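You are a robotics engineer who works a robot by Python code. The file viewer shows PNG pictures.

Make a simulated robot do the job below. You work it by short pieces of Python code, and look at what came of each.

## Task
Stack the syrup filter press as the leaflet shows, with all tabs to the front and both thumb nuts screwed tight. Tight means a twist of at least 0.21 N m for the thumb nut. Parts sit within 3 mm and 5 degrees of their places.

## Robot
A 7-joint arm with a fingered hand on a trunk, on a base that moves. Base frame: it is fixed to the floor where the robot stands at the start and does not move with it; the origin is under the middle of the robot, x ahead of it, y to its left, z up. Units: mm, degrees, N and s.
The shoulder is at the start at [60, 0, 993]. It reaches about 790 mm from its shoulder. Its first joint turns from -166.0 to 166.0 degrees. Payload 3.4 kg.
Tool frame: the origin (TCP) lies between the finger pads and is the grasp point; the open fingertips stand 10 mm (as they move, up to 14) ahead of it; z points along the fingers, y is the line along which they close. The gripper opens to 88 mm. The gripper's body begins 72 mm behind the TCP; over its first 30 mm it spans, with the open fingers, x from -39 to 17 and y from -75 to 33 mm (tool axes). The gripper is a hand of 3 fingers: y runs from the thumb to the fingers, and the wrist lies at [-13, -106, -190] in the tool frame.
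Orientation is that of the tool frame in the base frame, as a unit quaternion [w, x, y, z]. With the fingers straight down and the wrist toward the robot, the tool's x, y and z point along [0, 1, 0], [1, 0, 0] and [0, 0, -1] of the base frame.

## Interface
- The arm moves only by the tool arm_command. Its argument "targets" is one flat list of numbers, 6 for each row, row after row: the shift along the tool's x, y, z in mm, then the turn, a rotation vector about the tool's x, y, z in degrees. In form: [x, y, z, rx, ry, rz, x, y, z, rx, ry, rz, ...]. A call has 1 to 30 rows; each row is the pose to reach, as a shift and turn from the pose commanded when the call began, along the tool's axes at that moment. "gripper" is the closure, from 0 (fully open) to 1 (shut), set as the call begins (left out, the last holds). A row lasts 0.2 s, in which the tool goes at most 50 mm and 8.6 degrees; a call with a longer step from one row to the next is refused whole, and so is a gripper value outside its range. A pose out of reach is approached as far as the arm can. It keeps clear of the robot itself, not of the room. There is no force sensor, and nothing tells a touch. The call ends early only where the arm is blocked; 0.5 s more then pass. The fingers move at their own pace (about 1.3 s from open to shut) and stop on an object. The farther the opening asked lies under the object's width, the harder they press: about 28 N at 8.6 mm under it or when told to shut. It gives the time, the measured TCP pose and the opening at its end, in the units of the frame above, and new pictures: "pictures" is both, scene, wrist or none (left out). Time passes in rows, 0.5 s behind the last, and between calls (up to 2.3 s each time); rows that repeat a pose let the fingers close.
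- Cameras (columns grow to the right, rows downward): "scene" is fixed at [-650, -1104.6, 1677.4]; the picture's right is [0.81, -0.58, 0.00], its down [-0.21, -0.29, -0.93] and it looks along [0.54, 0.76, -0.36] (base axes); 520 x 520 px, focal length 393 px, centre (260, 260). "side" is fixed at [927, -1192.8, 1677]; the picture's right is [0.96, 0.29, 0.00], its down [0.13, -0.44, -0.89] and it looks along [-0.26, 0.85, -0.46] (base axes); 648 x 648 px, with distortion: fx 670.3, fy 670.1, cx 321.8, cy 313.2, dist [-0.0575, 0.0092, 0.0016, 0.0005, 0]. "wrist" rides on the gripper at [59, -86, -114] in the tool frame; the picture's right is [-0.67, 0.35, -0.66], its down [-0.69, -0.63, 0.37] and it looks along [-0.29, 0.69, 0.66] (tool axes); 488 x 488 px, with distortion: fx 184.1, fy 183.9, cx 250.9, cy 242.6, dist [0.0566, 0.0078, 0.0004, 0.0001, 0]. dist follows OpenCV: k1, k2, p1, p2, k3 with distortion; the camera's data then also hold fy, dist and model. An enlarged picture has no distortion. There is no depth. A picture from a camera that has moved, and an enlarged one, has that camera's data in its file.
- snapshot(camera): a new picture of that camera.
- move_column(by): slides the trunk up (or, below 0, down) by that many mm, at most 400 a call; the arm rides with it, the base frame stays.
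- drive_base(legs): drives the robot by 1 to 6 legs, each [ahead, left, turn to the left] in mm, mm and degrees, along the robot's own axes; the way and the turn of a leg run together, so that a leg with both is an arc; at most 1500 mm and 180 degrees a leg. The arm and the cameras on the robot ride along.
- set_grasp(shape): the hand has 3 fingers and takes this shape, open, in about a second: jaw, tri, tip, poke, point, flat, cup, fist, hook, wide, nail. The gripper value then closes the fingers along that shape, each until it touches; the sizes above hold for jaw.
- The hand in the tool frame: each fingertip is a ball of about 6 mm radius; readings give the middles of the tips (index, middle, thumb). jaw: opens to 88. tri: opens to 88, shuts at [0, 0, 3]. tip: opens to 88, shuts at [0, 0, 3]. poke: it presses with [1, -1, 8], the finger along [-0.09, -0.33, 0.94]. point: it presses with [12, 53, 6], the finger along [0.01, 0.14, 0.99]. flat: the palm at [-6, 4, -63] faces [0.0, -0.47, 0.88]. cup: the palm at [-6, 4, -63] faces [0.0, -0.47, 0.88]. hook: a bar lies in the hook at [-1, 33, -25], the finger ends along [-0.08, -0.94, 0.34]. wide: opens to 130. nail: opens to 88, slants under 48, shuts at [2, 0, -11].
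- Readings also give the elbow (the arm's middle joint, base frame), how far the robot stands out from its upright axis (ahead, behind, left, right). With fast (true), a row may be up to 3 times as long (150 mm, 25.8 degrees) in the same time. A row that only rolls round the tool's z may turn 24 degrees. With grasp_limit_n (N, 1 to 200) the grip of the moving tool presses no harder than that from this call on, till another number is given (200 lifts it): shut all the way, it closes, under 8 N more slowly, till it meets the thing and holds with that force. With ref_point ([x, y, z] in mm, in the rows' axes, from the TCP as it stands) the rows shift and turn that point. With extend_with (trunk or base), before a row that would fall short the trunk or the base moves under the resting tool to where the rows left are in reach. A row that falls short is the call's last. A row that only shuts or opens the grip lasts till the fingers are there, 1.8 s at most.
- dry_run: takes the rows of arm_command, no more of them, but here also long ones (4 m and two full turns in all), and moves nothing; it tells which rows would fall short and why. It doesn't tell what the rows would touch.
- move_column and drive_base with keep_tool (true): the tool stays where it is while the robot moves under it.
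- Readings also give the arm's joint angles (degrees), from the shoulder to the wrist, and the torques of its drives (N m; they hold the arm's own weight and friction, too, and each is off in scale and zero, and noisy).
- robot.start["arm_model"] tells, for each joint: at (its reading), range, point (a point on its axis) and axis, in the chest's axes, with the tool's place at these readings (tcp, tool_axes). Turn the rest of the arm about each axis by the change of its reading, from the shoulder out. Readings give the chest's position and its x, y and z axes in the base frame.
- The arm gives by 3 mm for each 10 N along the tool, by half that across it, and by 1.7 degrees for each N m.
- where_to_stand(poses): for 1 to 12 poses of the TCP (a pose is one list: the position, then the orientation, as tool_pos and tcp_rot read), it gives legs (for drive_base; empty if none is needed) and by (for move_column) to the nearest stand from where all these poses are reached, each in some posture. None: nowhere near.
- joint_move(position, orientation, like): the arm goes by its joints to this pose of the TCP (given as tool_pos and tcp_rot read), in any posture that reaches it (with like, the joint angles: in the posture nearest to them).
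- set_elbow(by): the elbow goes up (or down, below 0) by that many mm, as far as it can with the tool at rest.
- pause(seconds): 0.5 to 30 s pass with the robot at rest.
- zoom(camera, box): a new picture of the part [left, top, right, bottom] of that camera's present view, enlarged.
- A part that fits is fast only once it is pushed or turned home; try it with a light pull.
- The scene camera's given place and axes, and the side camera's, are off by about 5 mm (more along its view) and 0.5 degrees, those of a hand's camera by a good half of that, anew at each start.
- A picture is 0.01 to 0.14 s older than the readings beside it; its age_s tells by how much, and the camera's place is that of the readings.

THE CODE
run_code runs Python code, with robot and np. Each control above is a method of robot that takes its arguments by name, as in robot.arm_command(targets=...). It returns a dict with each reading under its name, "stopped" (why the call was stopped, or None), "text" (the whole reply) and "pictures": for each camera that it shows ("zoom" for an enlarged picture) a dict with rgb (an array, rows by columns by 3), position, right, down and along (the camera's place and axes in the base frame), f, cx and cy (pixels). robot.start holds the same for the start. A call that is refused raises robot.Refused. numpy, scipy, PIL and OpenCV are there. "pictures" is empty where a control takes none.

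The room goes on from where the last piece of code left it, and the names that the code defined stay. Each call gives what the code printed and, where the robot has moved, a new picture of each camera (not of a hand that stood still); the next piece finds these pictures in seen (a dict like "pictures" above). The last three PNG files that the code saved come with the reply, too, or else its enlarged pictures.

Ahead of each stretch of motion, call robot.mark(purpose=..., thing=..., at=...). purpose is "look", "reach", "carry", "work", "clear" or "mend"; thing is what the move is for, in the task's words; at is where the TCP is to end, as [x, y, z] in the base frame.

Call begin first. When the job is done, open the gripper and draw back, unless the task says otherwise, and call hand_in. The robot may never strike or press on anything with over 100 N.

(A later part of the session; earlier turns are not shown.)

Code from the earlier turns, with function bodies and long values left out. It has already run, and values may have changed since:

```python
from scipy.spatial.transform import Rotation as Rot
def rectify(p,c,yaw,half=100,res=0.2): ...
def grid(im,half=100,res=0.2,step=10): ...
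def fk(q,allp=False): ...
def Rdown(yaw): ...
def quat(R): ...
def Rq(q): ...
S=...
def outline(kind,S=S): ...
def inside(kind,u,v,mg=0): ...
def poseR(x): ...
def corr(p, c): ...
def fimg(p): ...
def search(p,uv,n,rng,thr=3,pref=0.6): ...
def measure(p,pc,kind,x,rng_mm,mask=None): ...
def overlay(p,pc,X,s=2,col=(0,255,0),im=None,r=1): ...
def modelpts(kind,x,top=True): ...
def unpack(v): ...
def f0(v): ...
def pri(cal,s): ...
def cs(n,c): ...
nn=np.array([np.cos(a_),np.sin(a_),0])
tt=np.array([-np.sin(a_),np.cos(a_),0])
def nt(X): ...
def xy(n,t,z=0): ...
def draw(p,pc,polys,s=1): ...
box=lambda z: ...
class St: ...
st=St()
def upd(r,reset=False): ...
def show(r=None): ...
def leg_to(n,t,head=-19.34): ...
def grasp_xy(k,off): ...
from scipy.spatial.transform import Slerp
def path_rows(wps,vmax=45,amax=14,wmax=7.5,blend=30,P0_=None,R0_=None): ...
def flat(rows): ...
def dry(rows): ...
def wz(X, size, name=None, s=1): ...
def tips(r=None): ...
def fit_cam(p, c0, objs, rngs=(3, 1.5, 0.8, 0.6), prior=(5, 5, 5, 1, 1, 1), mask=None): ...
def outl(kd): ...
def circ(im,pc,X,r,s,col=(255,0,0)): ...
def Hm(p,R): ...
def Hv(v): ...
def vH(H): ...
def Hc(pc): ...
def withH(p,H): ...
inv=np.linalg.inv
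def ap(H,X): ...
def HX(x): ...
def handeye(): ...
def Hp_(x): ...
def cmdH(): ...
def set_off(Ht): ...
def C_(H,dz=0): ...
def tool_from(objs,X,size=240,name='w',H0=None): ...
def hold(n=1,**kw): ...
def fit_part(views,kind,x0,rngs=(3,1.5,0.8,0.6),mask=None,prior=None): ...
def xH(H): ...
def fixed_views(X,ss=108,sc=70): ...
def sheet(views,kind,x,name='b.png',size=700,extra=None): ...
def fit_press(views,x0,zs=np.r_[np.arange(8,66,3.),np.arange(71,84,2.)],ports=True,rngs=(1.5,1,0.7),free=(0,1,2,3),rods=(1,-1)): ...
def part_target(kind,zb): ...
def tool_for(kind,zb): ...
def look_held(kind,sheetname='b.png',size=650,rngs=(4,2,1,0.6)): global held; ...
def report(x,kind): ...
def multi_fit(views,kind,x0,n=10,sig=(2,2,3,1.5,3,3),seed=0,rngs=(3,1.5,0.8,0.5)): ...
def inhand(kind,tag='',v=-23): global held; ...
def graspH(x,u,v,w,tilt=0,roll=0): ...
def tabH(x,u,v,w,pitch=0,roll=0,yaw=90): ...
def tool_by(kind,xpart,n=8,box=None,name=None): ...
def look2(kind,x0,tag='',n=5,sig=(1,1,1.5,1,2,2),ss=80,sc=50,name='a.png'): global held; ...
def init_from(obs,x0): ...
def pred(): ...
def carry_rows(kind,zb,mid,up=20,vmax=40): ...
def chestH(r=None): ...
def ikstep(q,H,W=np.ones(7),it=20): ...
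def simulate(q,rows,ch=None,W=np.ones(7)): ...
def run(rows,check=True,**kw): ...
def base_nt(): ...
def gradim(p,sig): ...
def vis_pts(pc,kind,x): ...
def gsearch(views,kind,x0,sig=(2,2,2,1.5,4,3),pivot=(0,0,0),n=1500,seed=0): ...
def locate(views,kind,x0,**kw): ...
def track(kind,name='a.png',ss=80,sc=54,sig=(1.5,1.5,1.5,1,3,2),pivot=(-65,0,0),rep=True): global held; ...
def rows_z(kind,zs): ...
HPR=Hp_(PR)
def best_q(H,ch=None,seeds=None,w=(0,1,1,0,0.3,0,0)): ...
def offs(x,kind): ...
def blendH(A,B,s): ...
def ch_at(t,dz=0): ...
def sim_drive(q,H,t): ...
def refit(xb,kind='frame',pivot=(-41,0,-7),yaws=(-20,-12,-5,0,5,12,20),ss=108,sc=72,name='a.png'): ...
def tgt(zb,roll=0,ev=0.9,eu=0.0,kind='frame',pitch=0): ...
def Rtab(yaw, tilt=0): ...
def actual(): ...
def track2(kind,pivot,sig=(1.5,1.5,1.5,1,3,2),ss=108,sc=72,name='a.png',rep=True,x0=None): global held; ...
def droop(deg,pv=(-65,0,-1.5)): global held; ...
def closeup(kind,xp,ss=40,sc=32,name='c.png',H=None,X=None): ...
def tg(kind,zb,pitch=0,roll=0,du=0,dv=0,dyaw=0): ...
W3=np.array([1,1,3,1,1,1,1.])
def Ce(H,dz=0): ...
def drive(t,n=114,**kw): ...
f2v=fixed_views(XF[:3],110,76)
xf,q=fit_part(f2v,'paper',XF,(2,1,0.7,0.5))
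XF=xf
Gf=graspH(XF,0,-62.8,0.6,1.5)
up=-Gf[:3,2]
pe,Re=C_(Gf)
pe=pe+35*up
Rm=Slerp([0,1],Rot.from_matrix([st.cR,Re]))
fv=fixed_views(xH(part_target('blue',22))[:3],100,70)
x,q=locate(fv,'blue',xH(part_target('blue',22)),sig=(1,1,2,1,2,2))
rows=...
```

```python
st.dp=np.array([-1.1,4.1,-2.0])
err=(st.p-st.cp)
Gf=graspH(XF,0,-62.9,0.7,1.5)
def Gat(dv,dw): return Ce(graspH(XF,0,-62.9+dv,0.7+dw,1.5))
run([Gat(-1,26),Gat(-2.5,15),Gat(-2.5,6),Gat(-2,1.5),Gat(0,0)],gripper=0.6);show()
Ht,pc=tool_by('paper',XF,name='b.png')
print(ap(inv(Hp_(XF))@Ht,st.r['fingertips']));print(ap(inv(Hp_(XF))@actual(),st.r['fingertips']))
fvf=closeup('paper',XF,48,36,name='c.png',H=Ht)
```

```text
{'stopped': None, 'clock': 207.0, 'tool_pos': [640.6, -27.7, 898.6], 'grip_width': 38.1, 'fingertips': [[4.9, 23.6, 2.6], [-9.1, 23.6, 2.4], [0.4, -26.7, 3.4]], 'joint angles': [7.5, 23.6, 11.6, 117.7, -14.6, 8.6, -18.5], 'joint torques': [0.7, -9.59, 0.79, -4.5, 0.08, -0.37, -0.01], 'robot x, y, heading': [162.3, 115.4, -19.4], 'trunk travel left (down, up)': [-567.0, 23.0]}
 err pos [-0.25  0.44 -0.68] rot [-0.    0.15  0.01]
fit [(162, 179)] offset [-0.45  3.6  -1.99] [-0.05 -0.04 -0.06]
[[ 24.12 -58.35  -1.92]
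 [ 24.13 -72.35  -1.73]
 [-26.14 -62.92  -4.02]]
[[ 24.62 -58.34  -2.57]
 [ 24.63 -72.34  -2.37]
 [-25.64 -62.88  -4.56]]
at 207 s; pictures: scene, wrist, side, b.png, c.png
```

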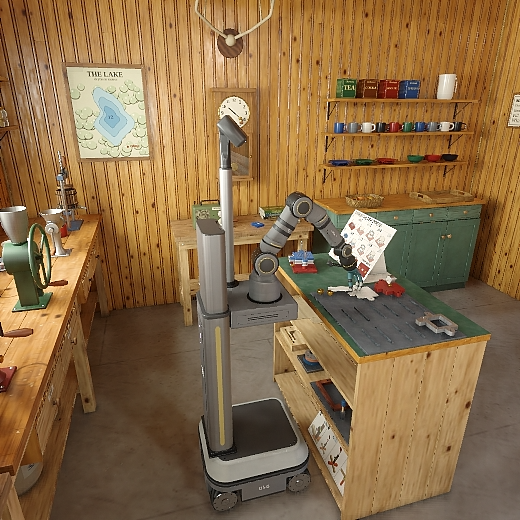

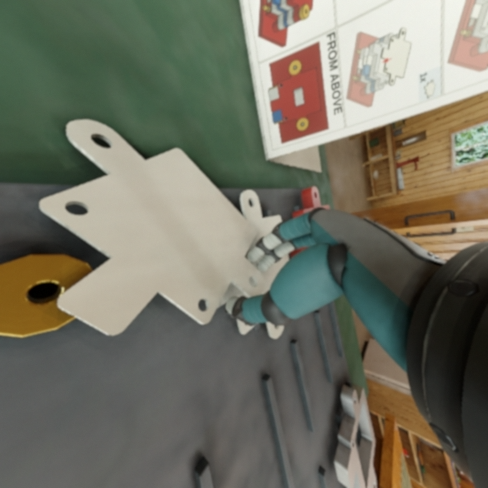

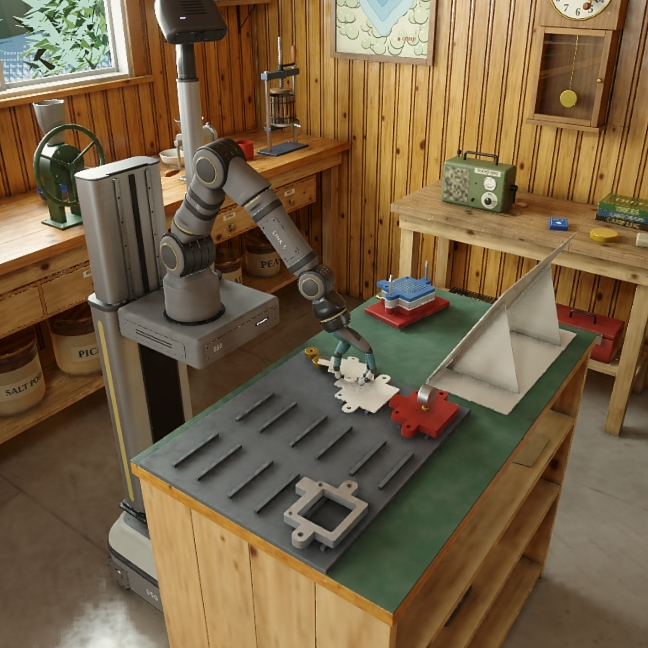

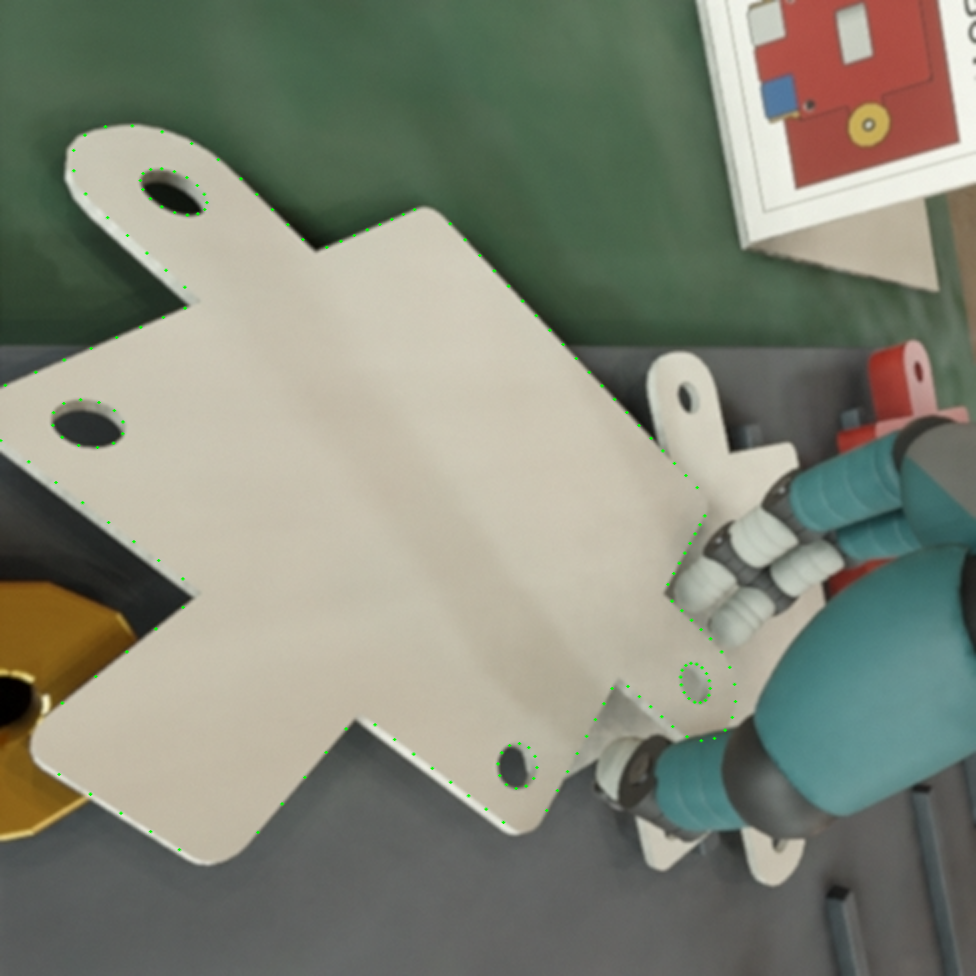

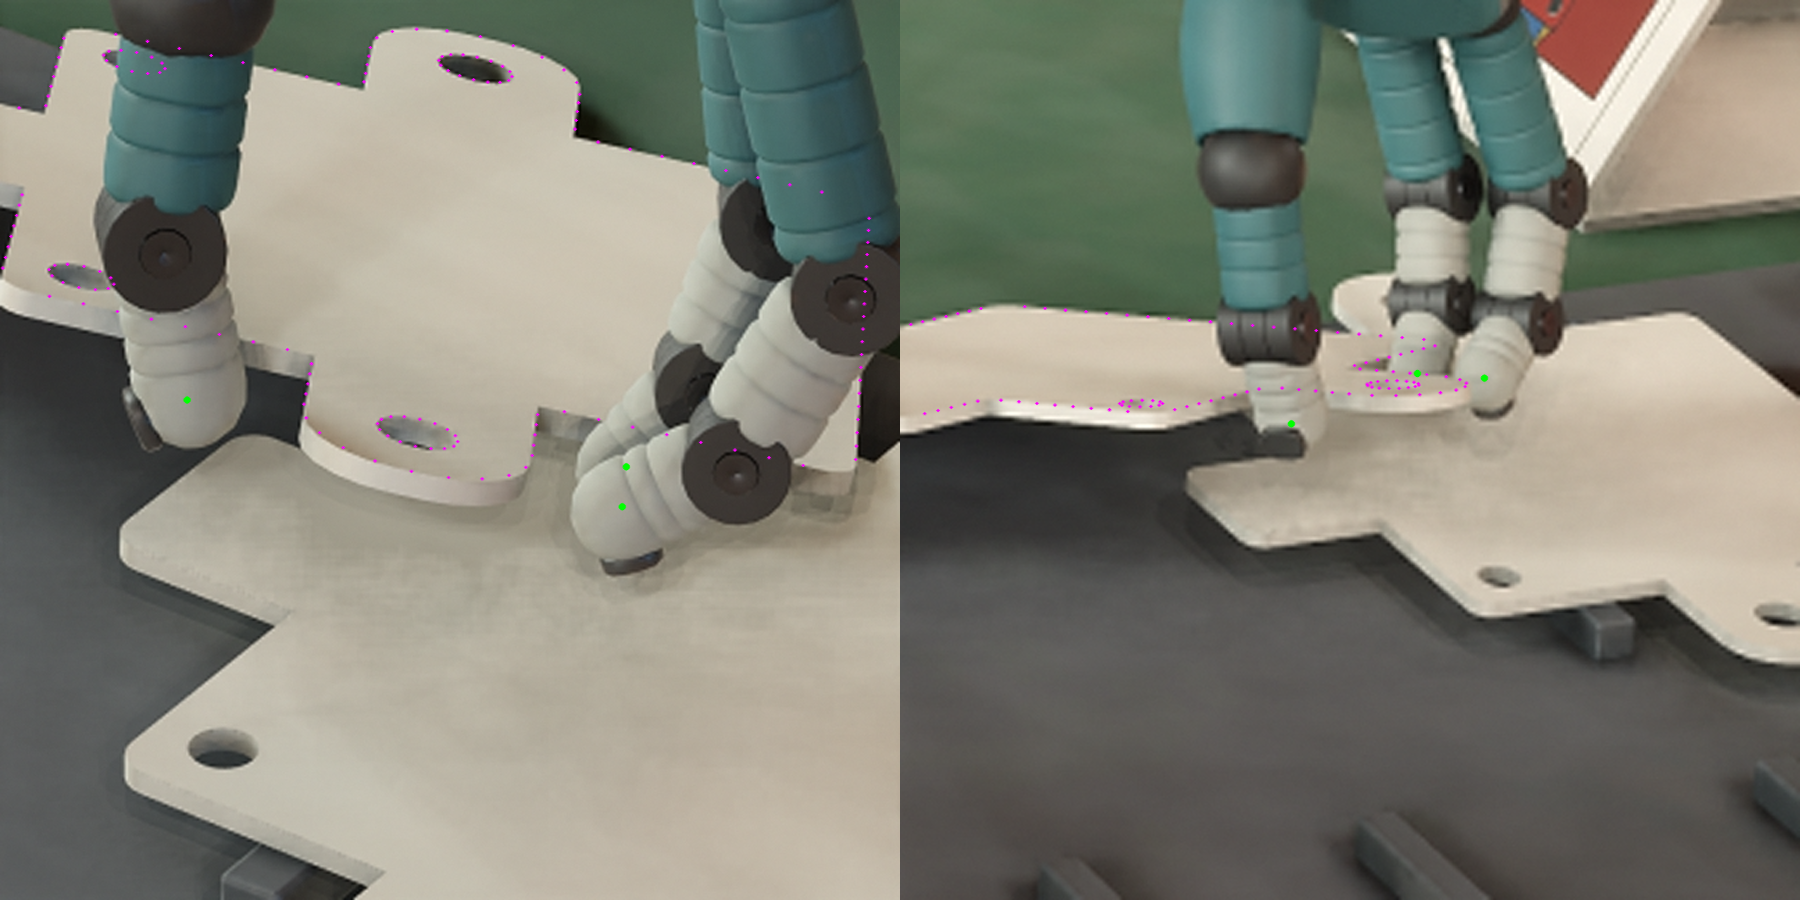

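```python
Hx=Hp_(XF)
p1_=st.cp+0.9*Hx[:3,1]+0.2*Hx[:3,2]-0.3*Hx[:3,0]
run([(p1_,st.cR)],gripper=0.675);print(st.r['fingertips'],st.r['grip_width'])
hold(2,gripper=0.79,grasp_limit_n=12);show()
held=inv(actual())@Hp_(XF)
x,fv=track2('paper',(0,-63,0),sig=(1.5,1,1,1,1,2),ss=130,sc=90,rep=False,name=None)
fv=closeup('paper',x,48,36)
```

```text
[[5.0, 19.7, 3.0], [-9.4, 20.2, 2.9], [-0.4, -20.9, 2.0]] 28.5
{'stopped': None, 'clock': 209.2, 'tool_pos': [640.6, -26.0, 899.5], 'grip_width': 22.7, 'fingertips': [[4.9, 16.2, 3.1], [-9.2, 15.8, 3.1], [0.1, -16.1, 2.3]], 'joint angles': [7.3, 23.5, 11.5, 117.9, -14.6, 8.5, -18.4], 'joint torques': [1.12, -9.51, 1.02, -4.46, 0.05, -0.41, -0.07], 'robot x, y, heading': [162.3, 115.4, -19.4], 'trunk travel left (down, up)': [-567.0, 23.0]}
 err pos [0.19 1.27 0.19] rot [-0.    0.15  0.01]
209.2 part [628.1   28.96 886.4    9.64  10.29 -14.09] vs expected [-0.77  0.5   0.2   0.95  0.09 -0.08] [(162, 183), (169, 209)] tips [ 17.1  -57.79  -2.45  16.49 -71.88  -2.52 -15.28 -62.09  -2.36]
at 209 s; pictures: scene, wrist, side, c.png
```

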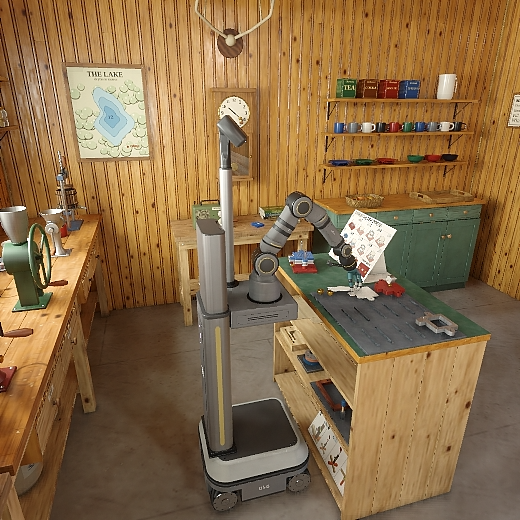

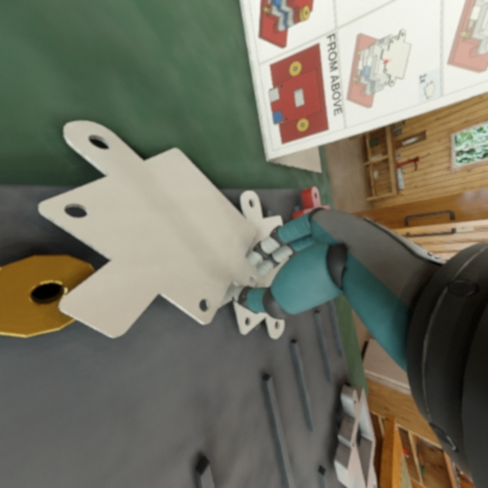

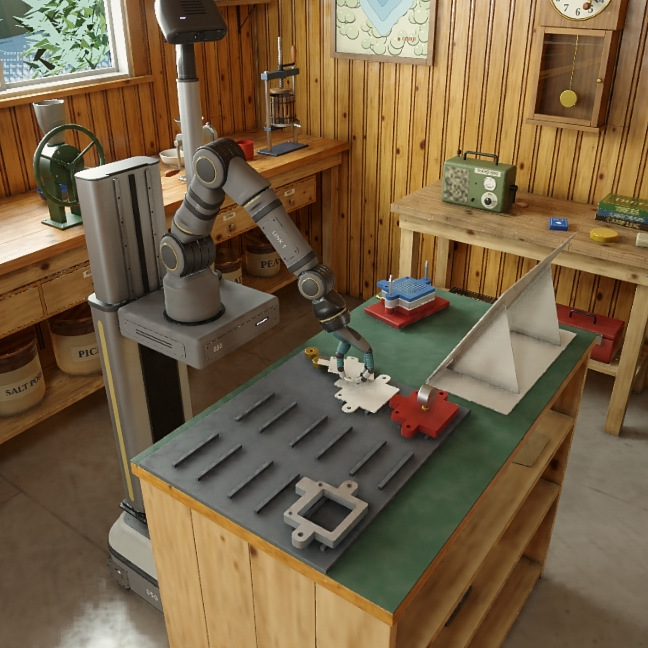

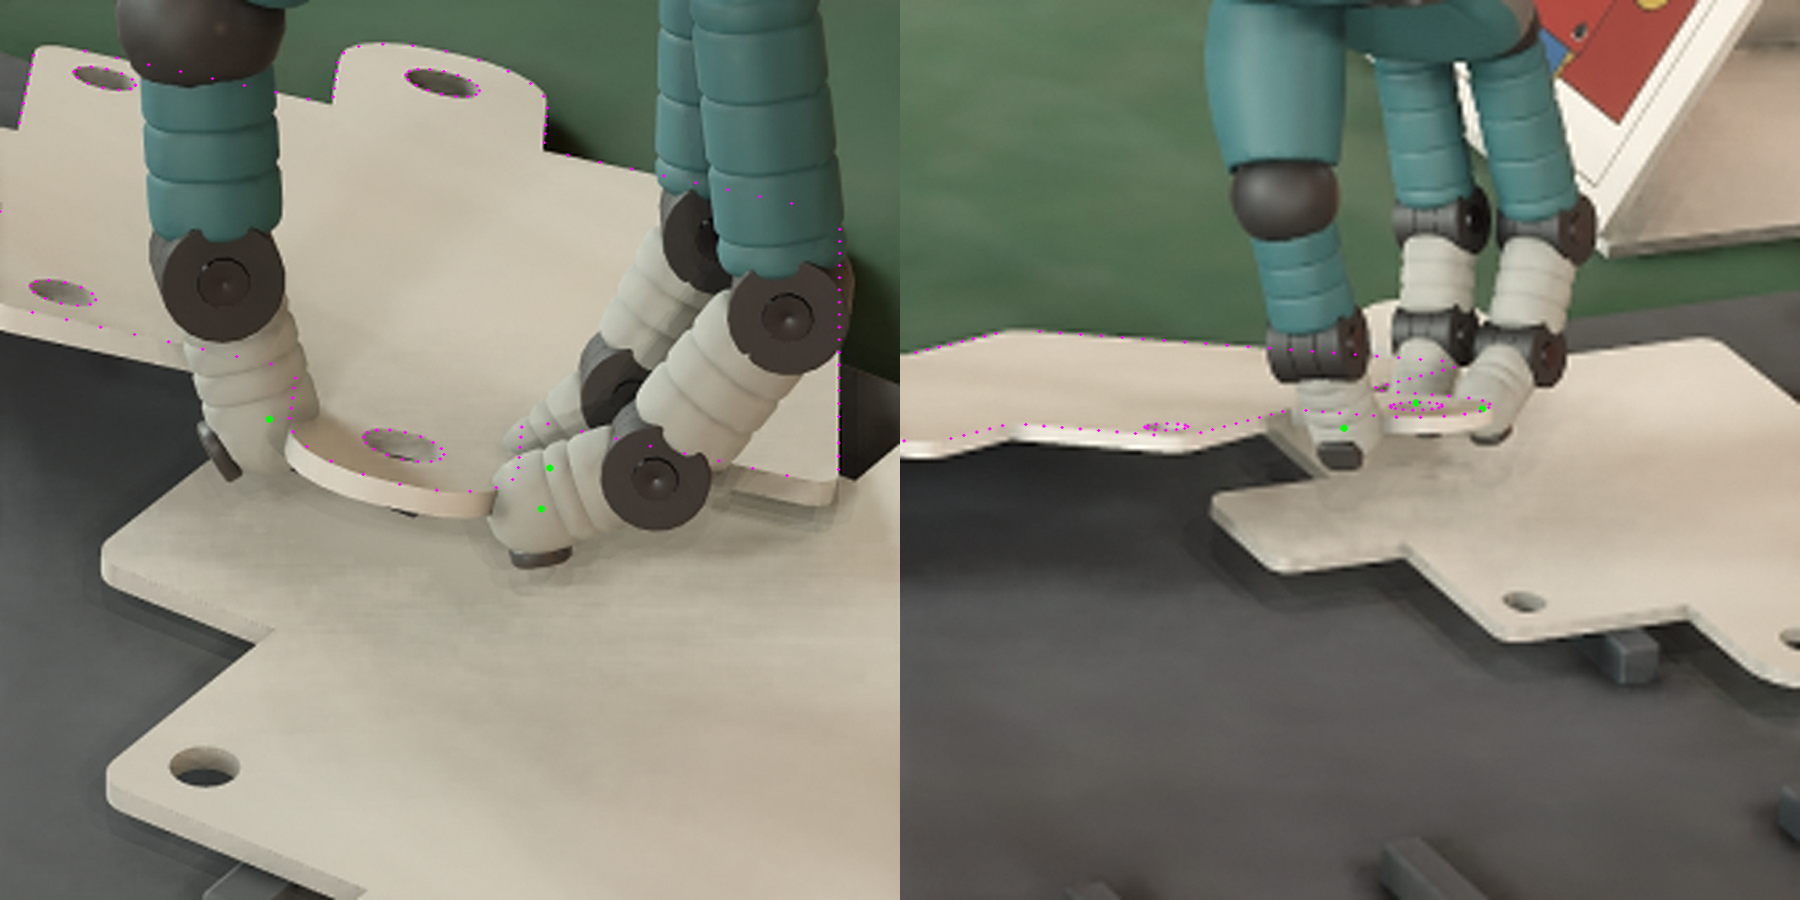

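```python
held0=held.copy()
pv=np.array([0,-63,-1.5]);held=held@Hm(pv,Rot.from_euler('x',-7,degrees=True).as_matrix())@Hm(-pv,np.eye(3))
Hh=HPR@Hm([0,-68,95],Rot.from_euler('x',2,degrees=True).as_matrix())@Hm([0,68,3],np.eye(3))@inv(held);ph,Rh=C_(Hh);ph=ph-[-0.5,0.8,0.5]
Rm=Slerp([0,1],Rot.from_matrix([st.cR,Rh]))
rows=path_rows([(st.cp+[0,0,45],Rm(0.08).as_matrix()),(xy(600,260,1015),Rm(0.6).as_matrix()),(ph+[0,0,26]-50*tt+12*nn,Rm(0.97).as_matrix()),(ph+[0,0,20],Rh),(ph,Rh)],blend=50,amax=11,vmax=42)
sm=simulate(st.r['joint angles'],rows,W=W3);print(len(rows));print(sm[::2]);print(sm[-1])
print([np.round(ap(inv(HPR)@Hm(p-st.dp,R)@held,[0,81,-3])).tolist() for p,R in rows])
assert sm[:,7].max()<0.5
robot.mark(purpose='carry',thing='paper',at=[float(a) for a in C_(tool_for('paper',32))[0]])
run(rows);show()
x,fv=track2('paper',(0,-63,0),sig=(1.5,1.5,1.5,1,2,3))
```

```text
15
[[  8.37  21.73  12.53 117.98 -13.24   9.89 -18.81   0.  ]
 [  8.54  14.73  13.82 118.19  -8.9   15.26 -14.98   0.  ]
 [ -1.15   7.78  10.01 119.33 -16.22  18.87  12.42   0.  ]
 [-11.91   4.11   9.52 119.95 -31.06  23.91  45.32   0.  ]
 [-24.31   5.83  11.58 118.   -44.53  31.78  74.82   0.  ]
 [-35.85  11.66  13.66 111.04 -50.36  42.01  95.15   0.  ]
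 [-44.85  20.81  14.92 100.   -52.68  50.96 105.84   0.  ]
 [-46.55  24.56  14.67  98.99 -55.33  50.47 110.17   0.  ]]
[-46.55  24.56  14.67  98.99 -55.33  50.47 110.17   0.  ]
[[85.0, -283.0, -39.0], [88.0, -279.0, -17.0], [91.0, -262.0, 10.0], [96.0, -231.0, 37.0], [101.0, -202.0, 64.0], [103.0, -171.0, 88.0], [93.0, -139.0, 99.0], [78.0, -102.0, 104.0], [63.0, -66.0, 109.0], [48.0, -30.0, 114.0], [33.0, 6.0, 120.0], [18.0, 41.0, 123.0], [5.0, 70.0, 121.0], [1.0, 80.0, 110.0], [1.0, 80.0, 100.0]]
{'stopped': None, 'clock': 213.5, 'tool_pos': [656.9, 332.6, 994.1], 'grip_width': 21.1, 'fingertips': [[4.9, 16.2, 3.1], [-9.2, 15.8, 3.1], [-1.4, -16.1, 1.9]], 'joint angles': [-45.5, 24.6, 15.7, 99.4, -56.4, 50.4, 110.8], 'joint torques': [0.88, -10.32, 0.87, -5.37, -0.42, 0.05, -0.03], 'robot x, y, heading': [162.3, 115.4, -19.4], 'trunk travel left (down, up)': [-567.0, 23.0]}
 err pos [ 0.6  -0.57 -0.32] rot [-0.09 -0.38  0.11]
213.5 part [688.7  384.16 996.08 -29.17  -0.5    0.19] vs expected [-1.95  2.19 -2.    2.95 -0.13 -1.93] [(168, 194), (142, 175)] tips [ 16.9  -59.38  -1.78  15.56 -73.24  -4.04 -15.77 -63.52  -2.14]
underside holes off the rods: L [-4.89  0.01 94.86] R [ 2.36  0.21 94.4 ] ypr [ 3.05 -0.5   0.19]
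at 214 s; pictures: scene, wrist, side, a.png
```

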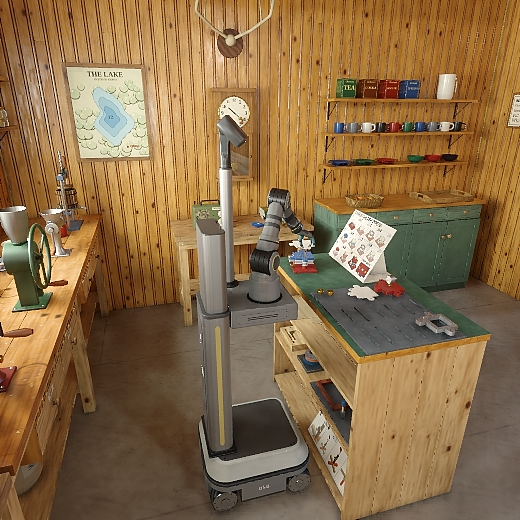

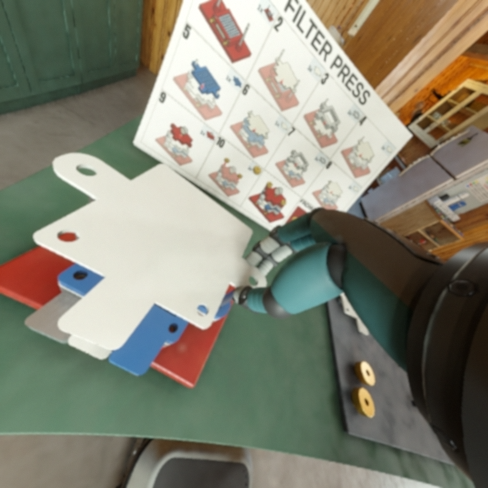

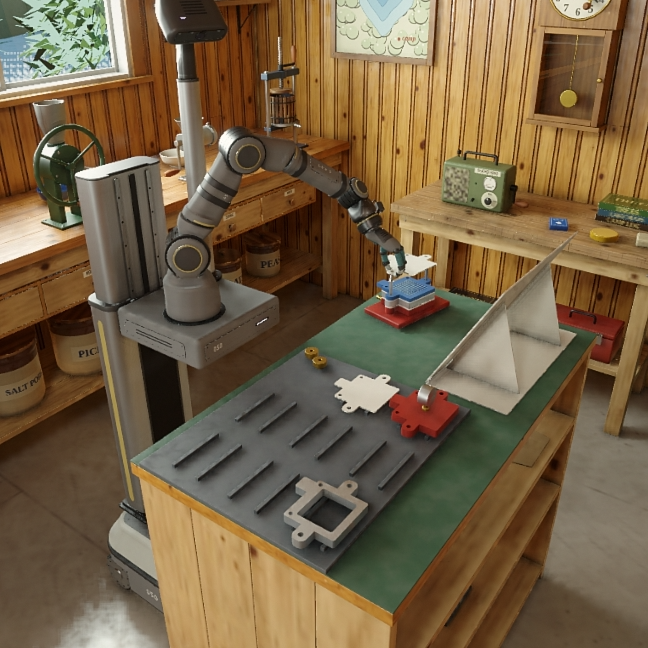

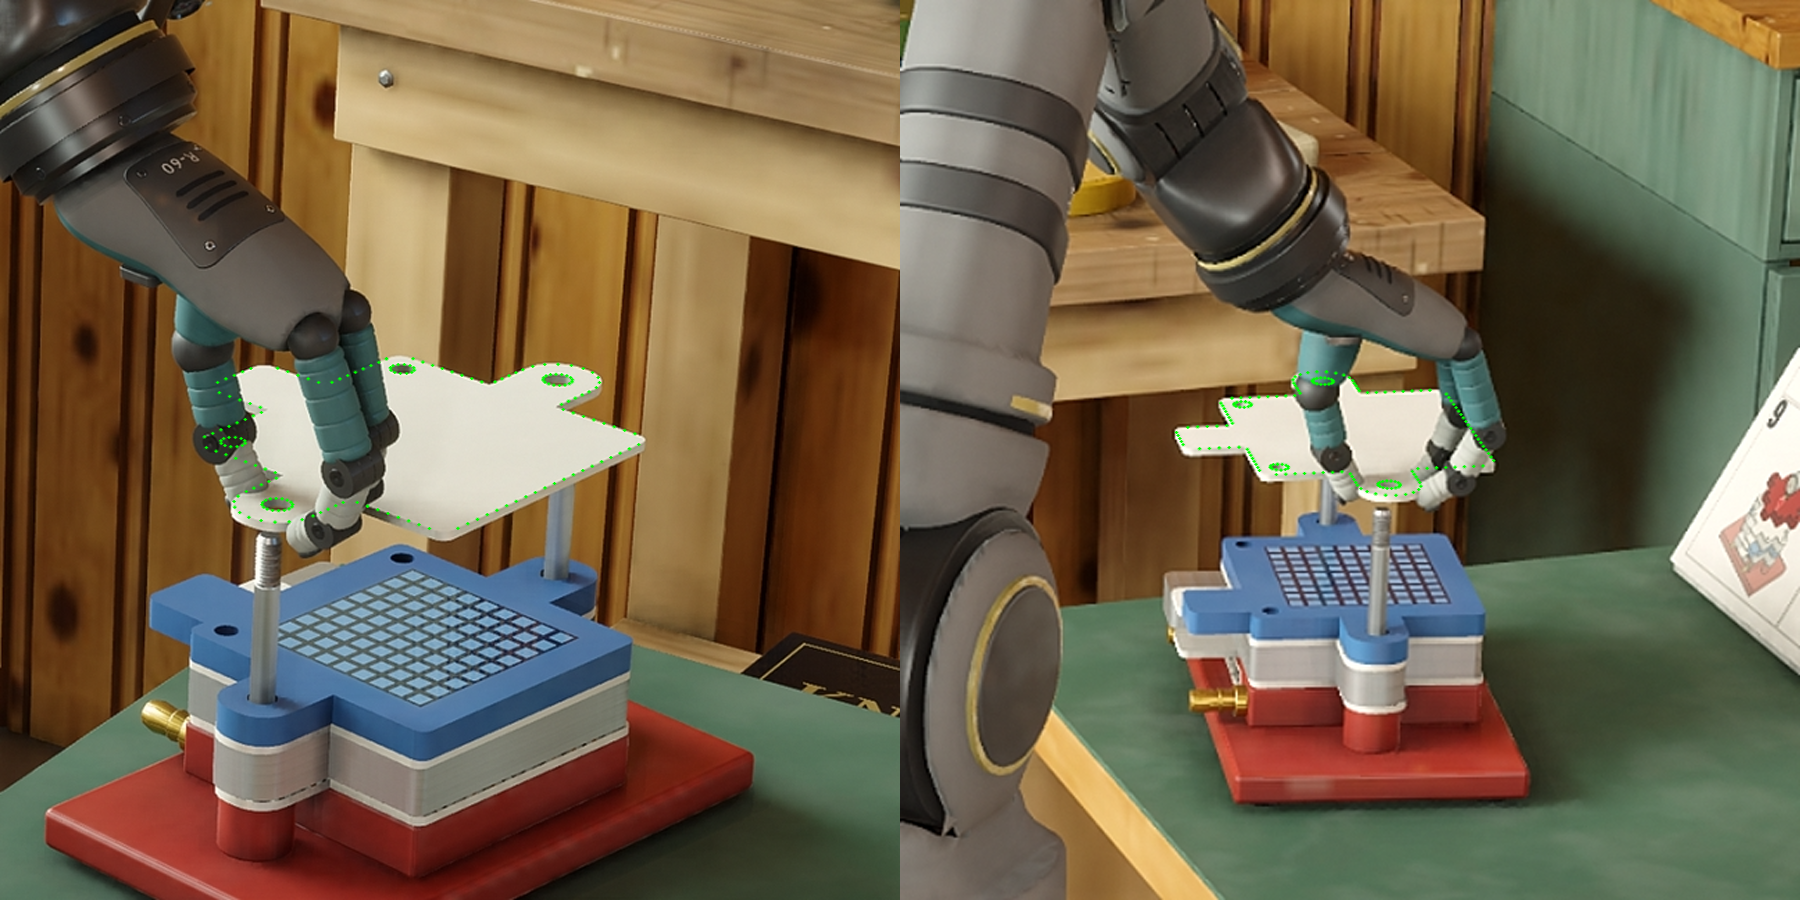

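```python
def tr(zr,roll,dyaw=0,du=0,dv=0,kind='paper'):
    H=HPR@Hm([du,-68+dv,zr],Rot.from_euler('zx',[dyaw,roll],degrees=True).as_matrix())@Hm([0,68,S['t_'+kind]],np.eye(3))@inv(held)
    return (H[:3,3]+st.dp-(st.p-st.cp),H[:3,:3]@st.R.T@st.cR)
run([tr(92,1.5,-0.3,-0.2,-0.3),tr(89,2.5,-0.4,-0.2,-0.3),tr(85.5,3.5,-0.4,-0.2,-0.3),tr(82,4.3,-0.4,-0.2,-0.3)]);show()
x,fv=track2('paper',(0,-63,0),sig=(1,1,1.5,1.5,2,3))
```

```text
{'stopped': None, 'clock': 214.7, 'tool_pos': [653.1, 334.6, 983.1], 'grip_width': 21.1, 'fingertips': [[4.9, 16.2, 3.1], [-9.2, 15.8, 3.1], [-1.4, -16.1, 1.9]], 'joint angles': [-46.5, 24.4, 14.5, 102.1, -58.1, 47.6, 119.1], 'joint torques': [0.93, -10.72, 0.62, -4.91, -0.49, 0.04, 0.05], 'robot x, y, heading': [162.3, 115.4, -19.4], 'trunk travel left (down, up)': [-567.0, 23.0]}
 err pos [-0.87  0.87  0.78] rot [ 0.11 -0.24 -0.04]
214.7 part [689.43 383.62 988.97 -32.81   0.05   3.86] vs expected [ 1.19 -0.36 -0.8  -0.06 -0.22 -0.56] [(167, 200), (119, 168)] tips [ 15.73 -59.64  -1.61  14.4  -73.47  -3.99 -16.93 -63.8   -1.87]
underside holes off the rods: L [ 0.31  0.08 92.1 ] R [-1.07  0.39 82.95] ypr [-0.58  0.05  3.86]
at 215 s; pictures: scene, wrist, side, a.png
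```

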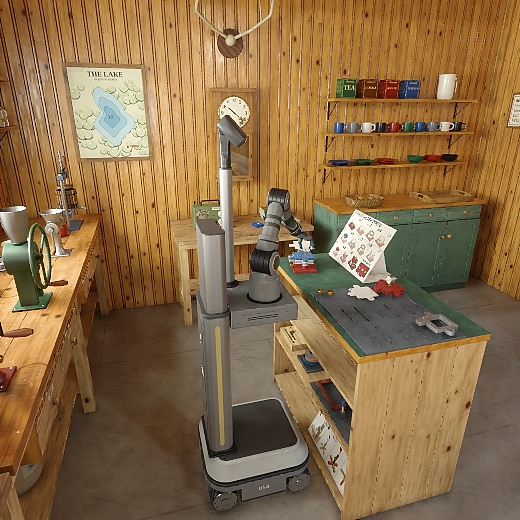

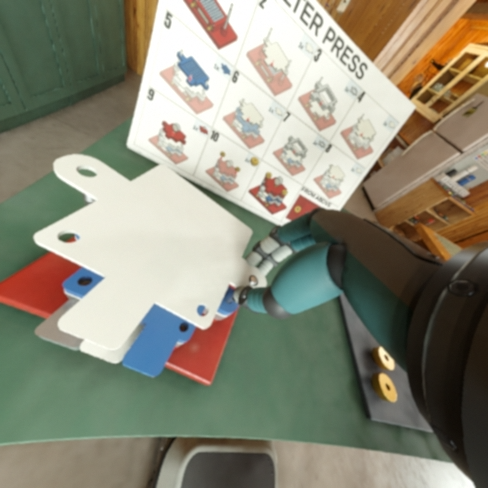

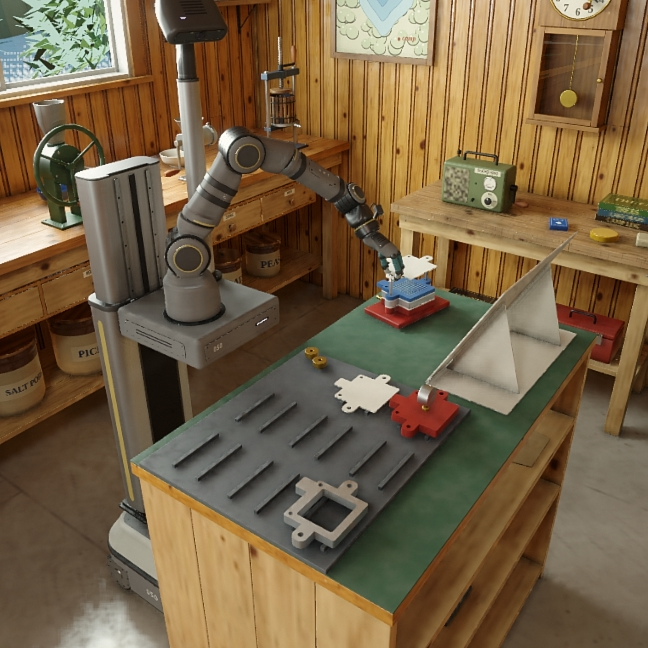

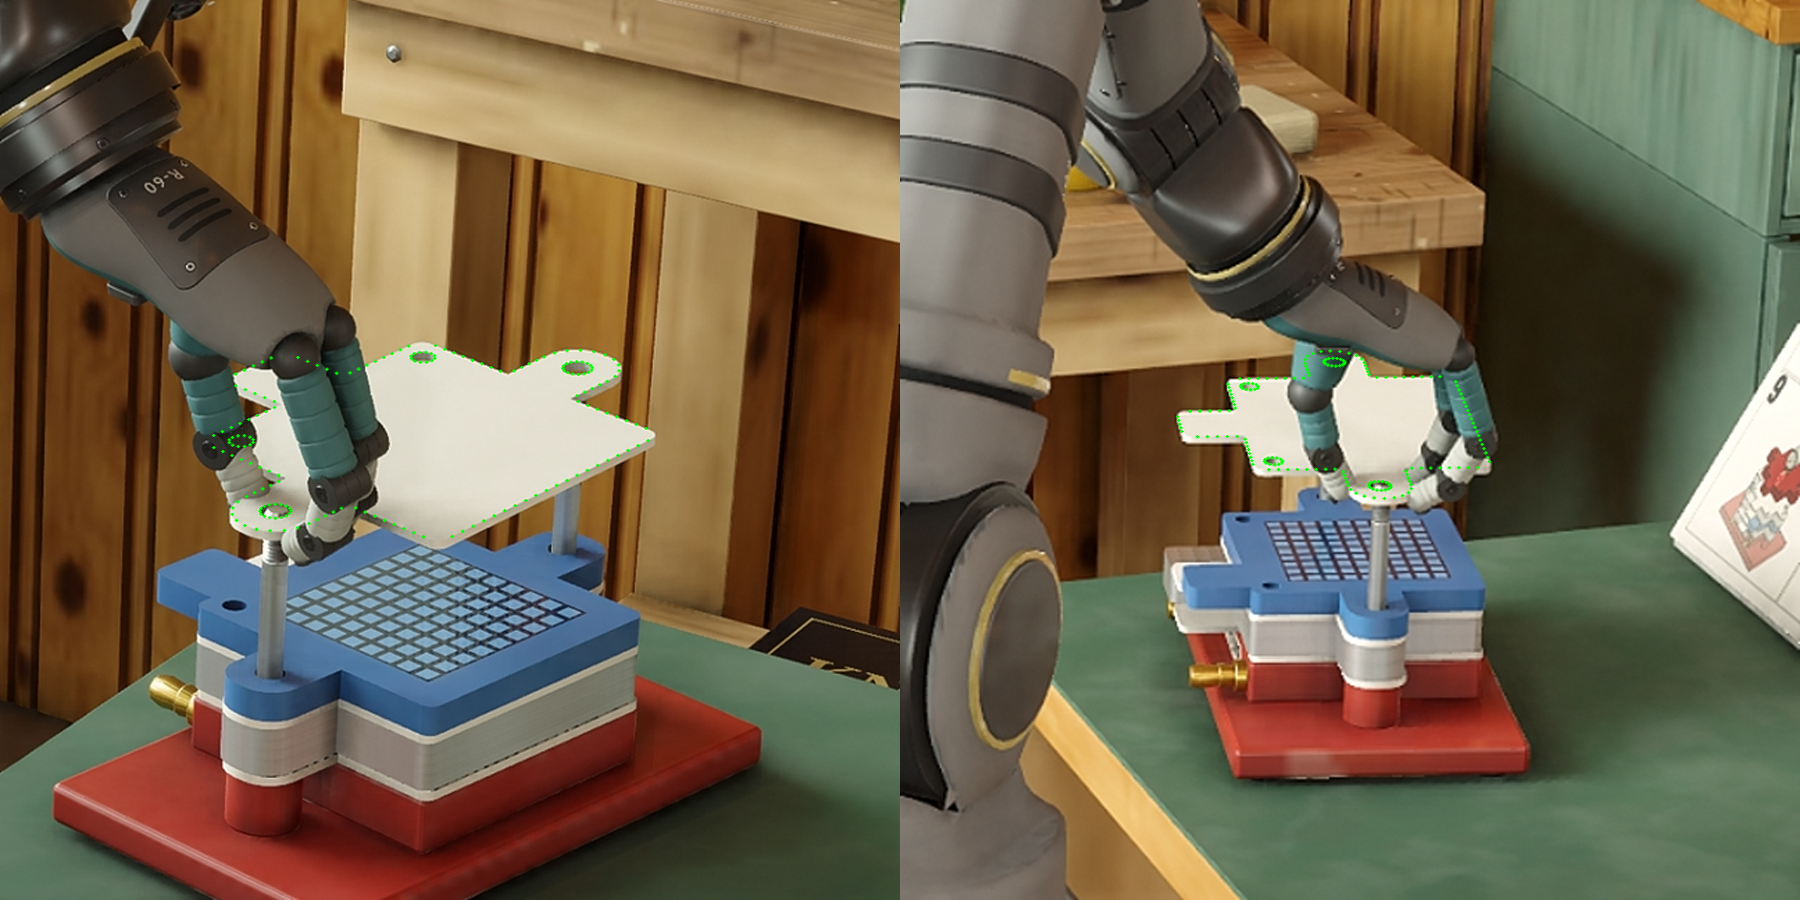

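```python
run([tr(81,3.0,-0.3,-0.5,0),tr(78.5,2.0,-0.3,-0.5,0),tr(75,1.2,-0.3,-0.5,0)]);show()
x,fv=track2('paper',(0,-63,0),sig=(1,1,1.5,1.5,2,3))
if offs(x,'paper')[0,2]<83:
    run([tr(z,0.6,0,-0.3,0) for z in (68,58,48,40,36.5)]);show()
    x,fv=track2('paper',(0,-63,0),sig=(1,1,1.5,1.5,2,3))
    print('tips in press',ap(inv(HPR)@actual(),st.r['fingertips']))
```

```text
{'stopped': None, 'clock': 215.6, 'tool_pos': [654.8, 332.3, 974.6], 'grip_width': 21.1, 'fingertips': [[4.9, 16.2, 3.1], [-9.2, 15.8, 3.1], [1.0, -15.6, 1.4]], 'joint angles': [-46.8, 26.5, 14.6, 100.2, -57.5, 49.8, 117.1], 'joint torques': [0.57, -10.4, 1.0, -5.35, -0.31, 0.22, -0.06], 'robot x, y, heading': [162.3, 115.4, -19.4], 'trunk travel left (down, up)': [-567.0, 23.0]}
 err pos [ 0.48 -0.94  0.42] rot [-0.07 -0.16 -0.25]
215.6 part [692.24 381.55 982.27 -35.28   0.38   5.11] vs expected [ 1.11  0.09  4.97 -2.53  0.4   4.09] [(166, 197), (125, 166)] tips [ 17.55 -59.99  -2.18  16.84 -74.01  -3.57 -14.36 -63.29  -1.5 ]
underside holes off the rods: L [ 6.74 -0.32 86.88] R [-0.55  0.42 74.78] ypr [-3.05  0.38  5.11]
at 216 s; pictures: scene, wrist, side, a.png
```

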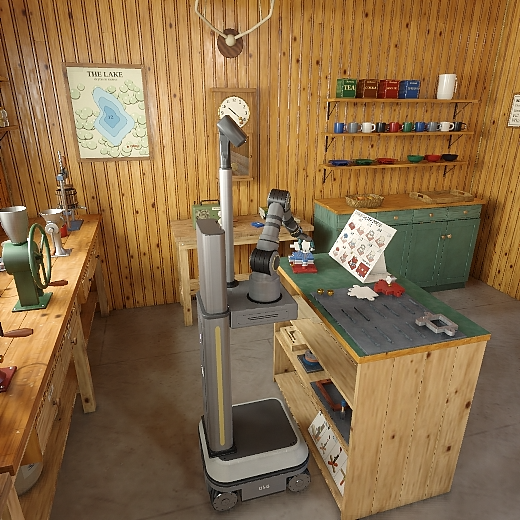

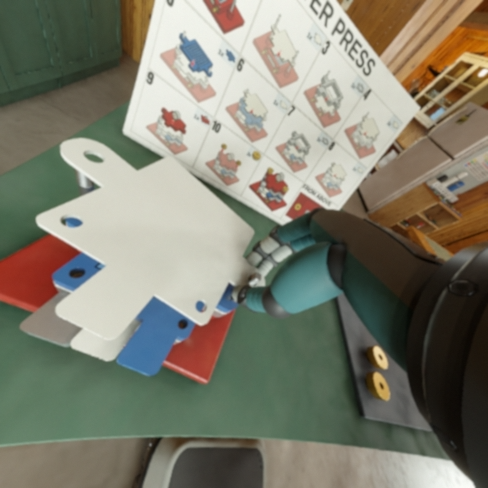

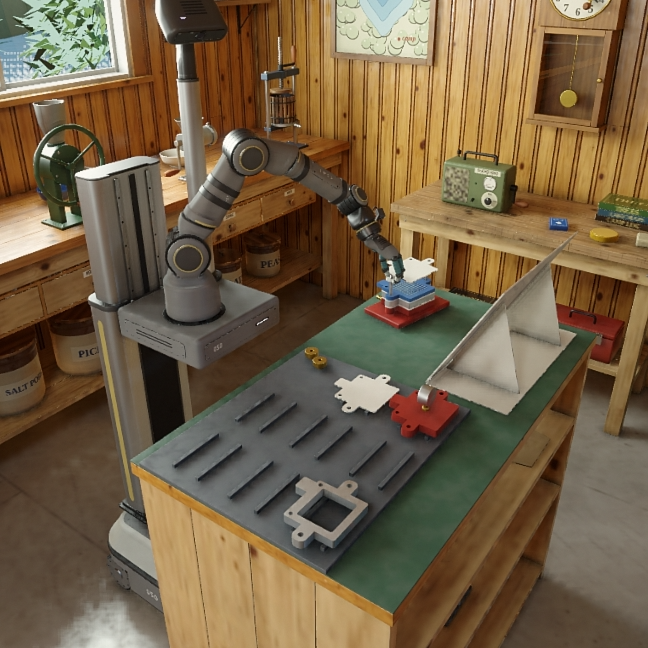

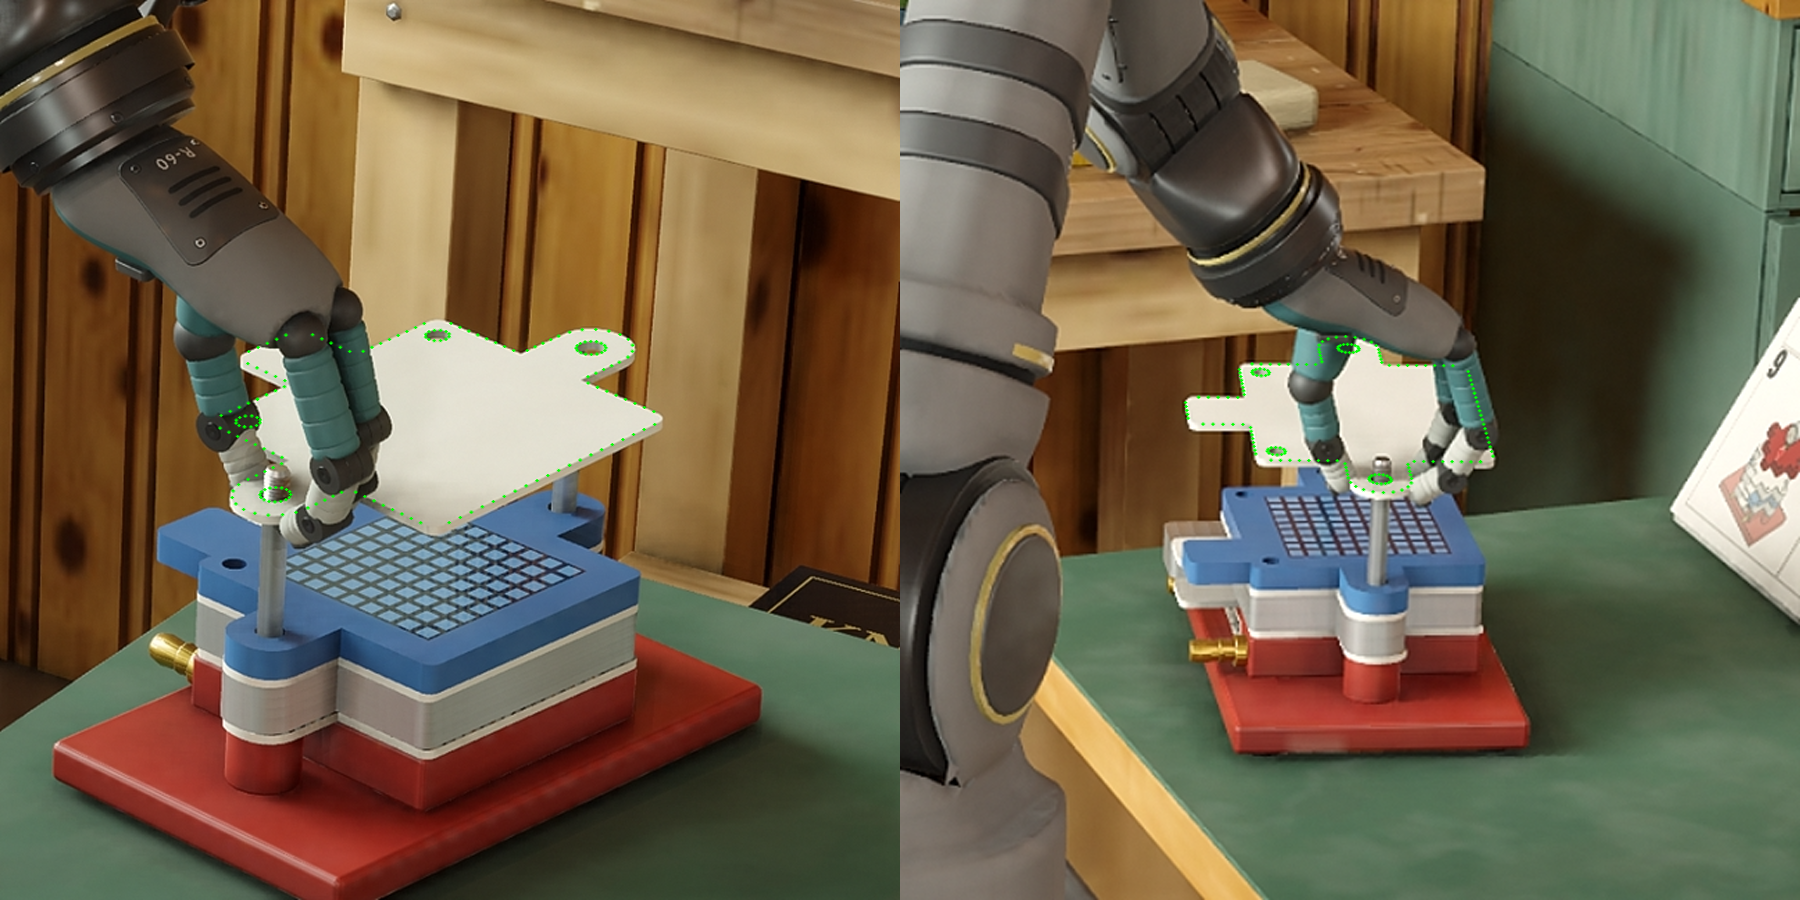

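```python
run([tr(74.8,5.0,-1.8,-0.5,0.3),tr(74.8,4.8,-0.8,-0.5,0.3),tr(74.8,4.5,-0.1,-0.5,0.3),tr(74.8,4.2,0.3,-0.5,0.3)]);show()
x,fv=track2('paper',(0,-63,0),sig=(1,1,1.5,1.5,2,3))
```

```text
{'stopped': None, 'clock': 216.5, 'tool_pos': [654.8, 332.4, 974.5], 'grip_width': 20.9, 'fingertips': [[4.9, 16.2, 3.1], [-9.2, 15.8, 3.1], [-0.1, -16.5, 1.4]], 'joint angles': [-46.4, 25.9, 14.7, 101.2, -58.7, 48.0, 114.8], 'joint torques': [1.09, -11.25, 0.87, -4.9, -0.48, 0.05, -0.05], 'robot x, y, heading': [162.3, 115.4, -19.4], 'trunk travel left (down, up)': [-567.0, 23.0]}
 err pos [ 0.6  -0.92  0.33] rot [ 0.01 -0.42 -0.32]
216.5 part [689.11 383.82 977.11 -31.9    0.07   0.67] vs expected [-0.01  0.09 -4.24  0.1   0.27 -3.73] [(172, 200), (119, 177)] tips [ 17.53 -59.78  -1.75  16.81 -73.68  -4.05 -15.31 -64.12  -1.63]
underside holes off the rods: L [-1.15  0.06 76.45] R [-0.37  0.07 74.87] ypr [0.33 0.07 0.67]
at 217 s; pictures: scene, wrist, side, a.png
```

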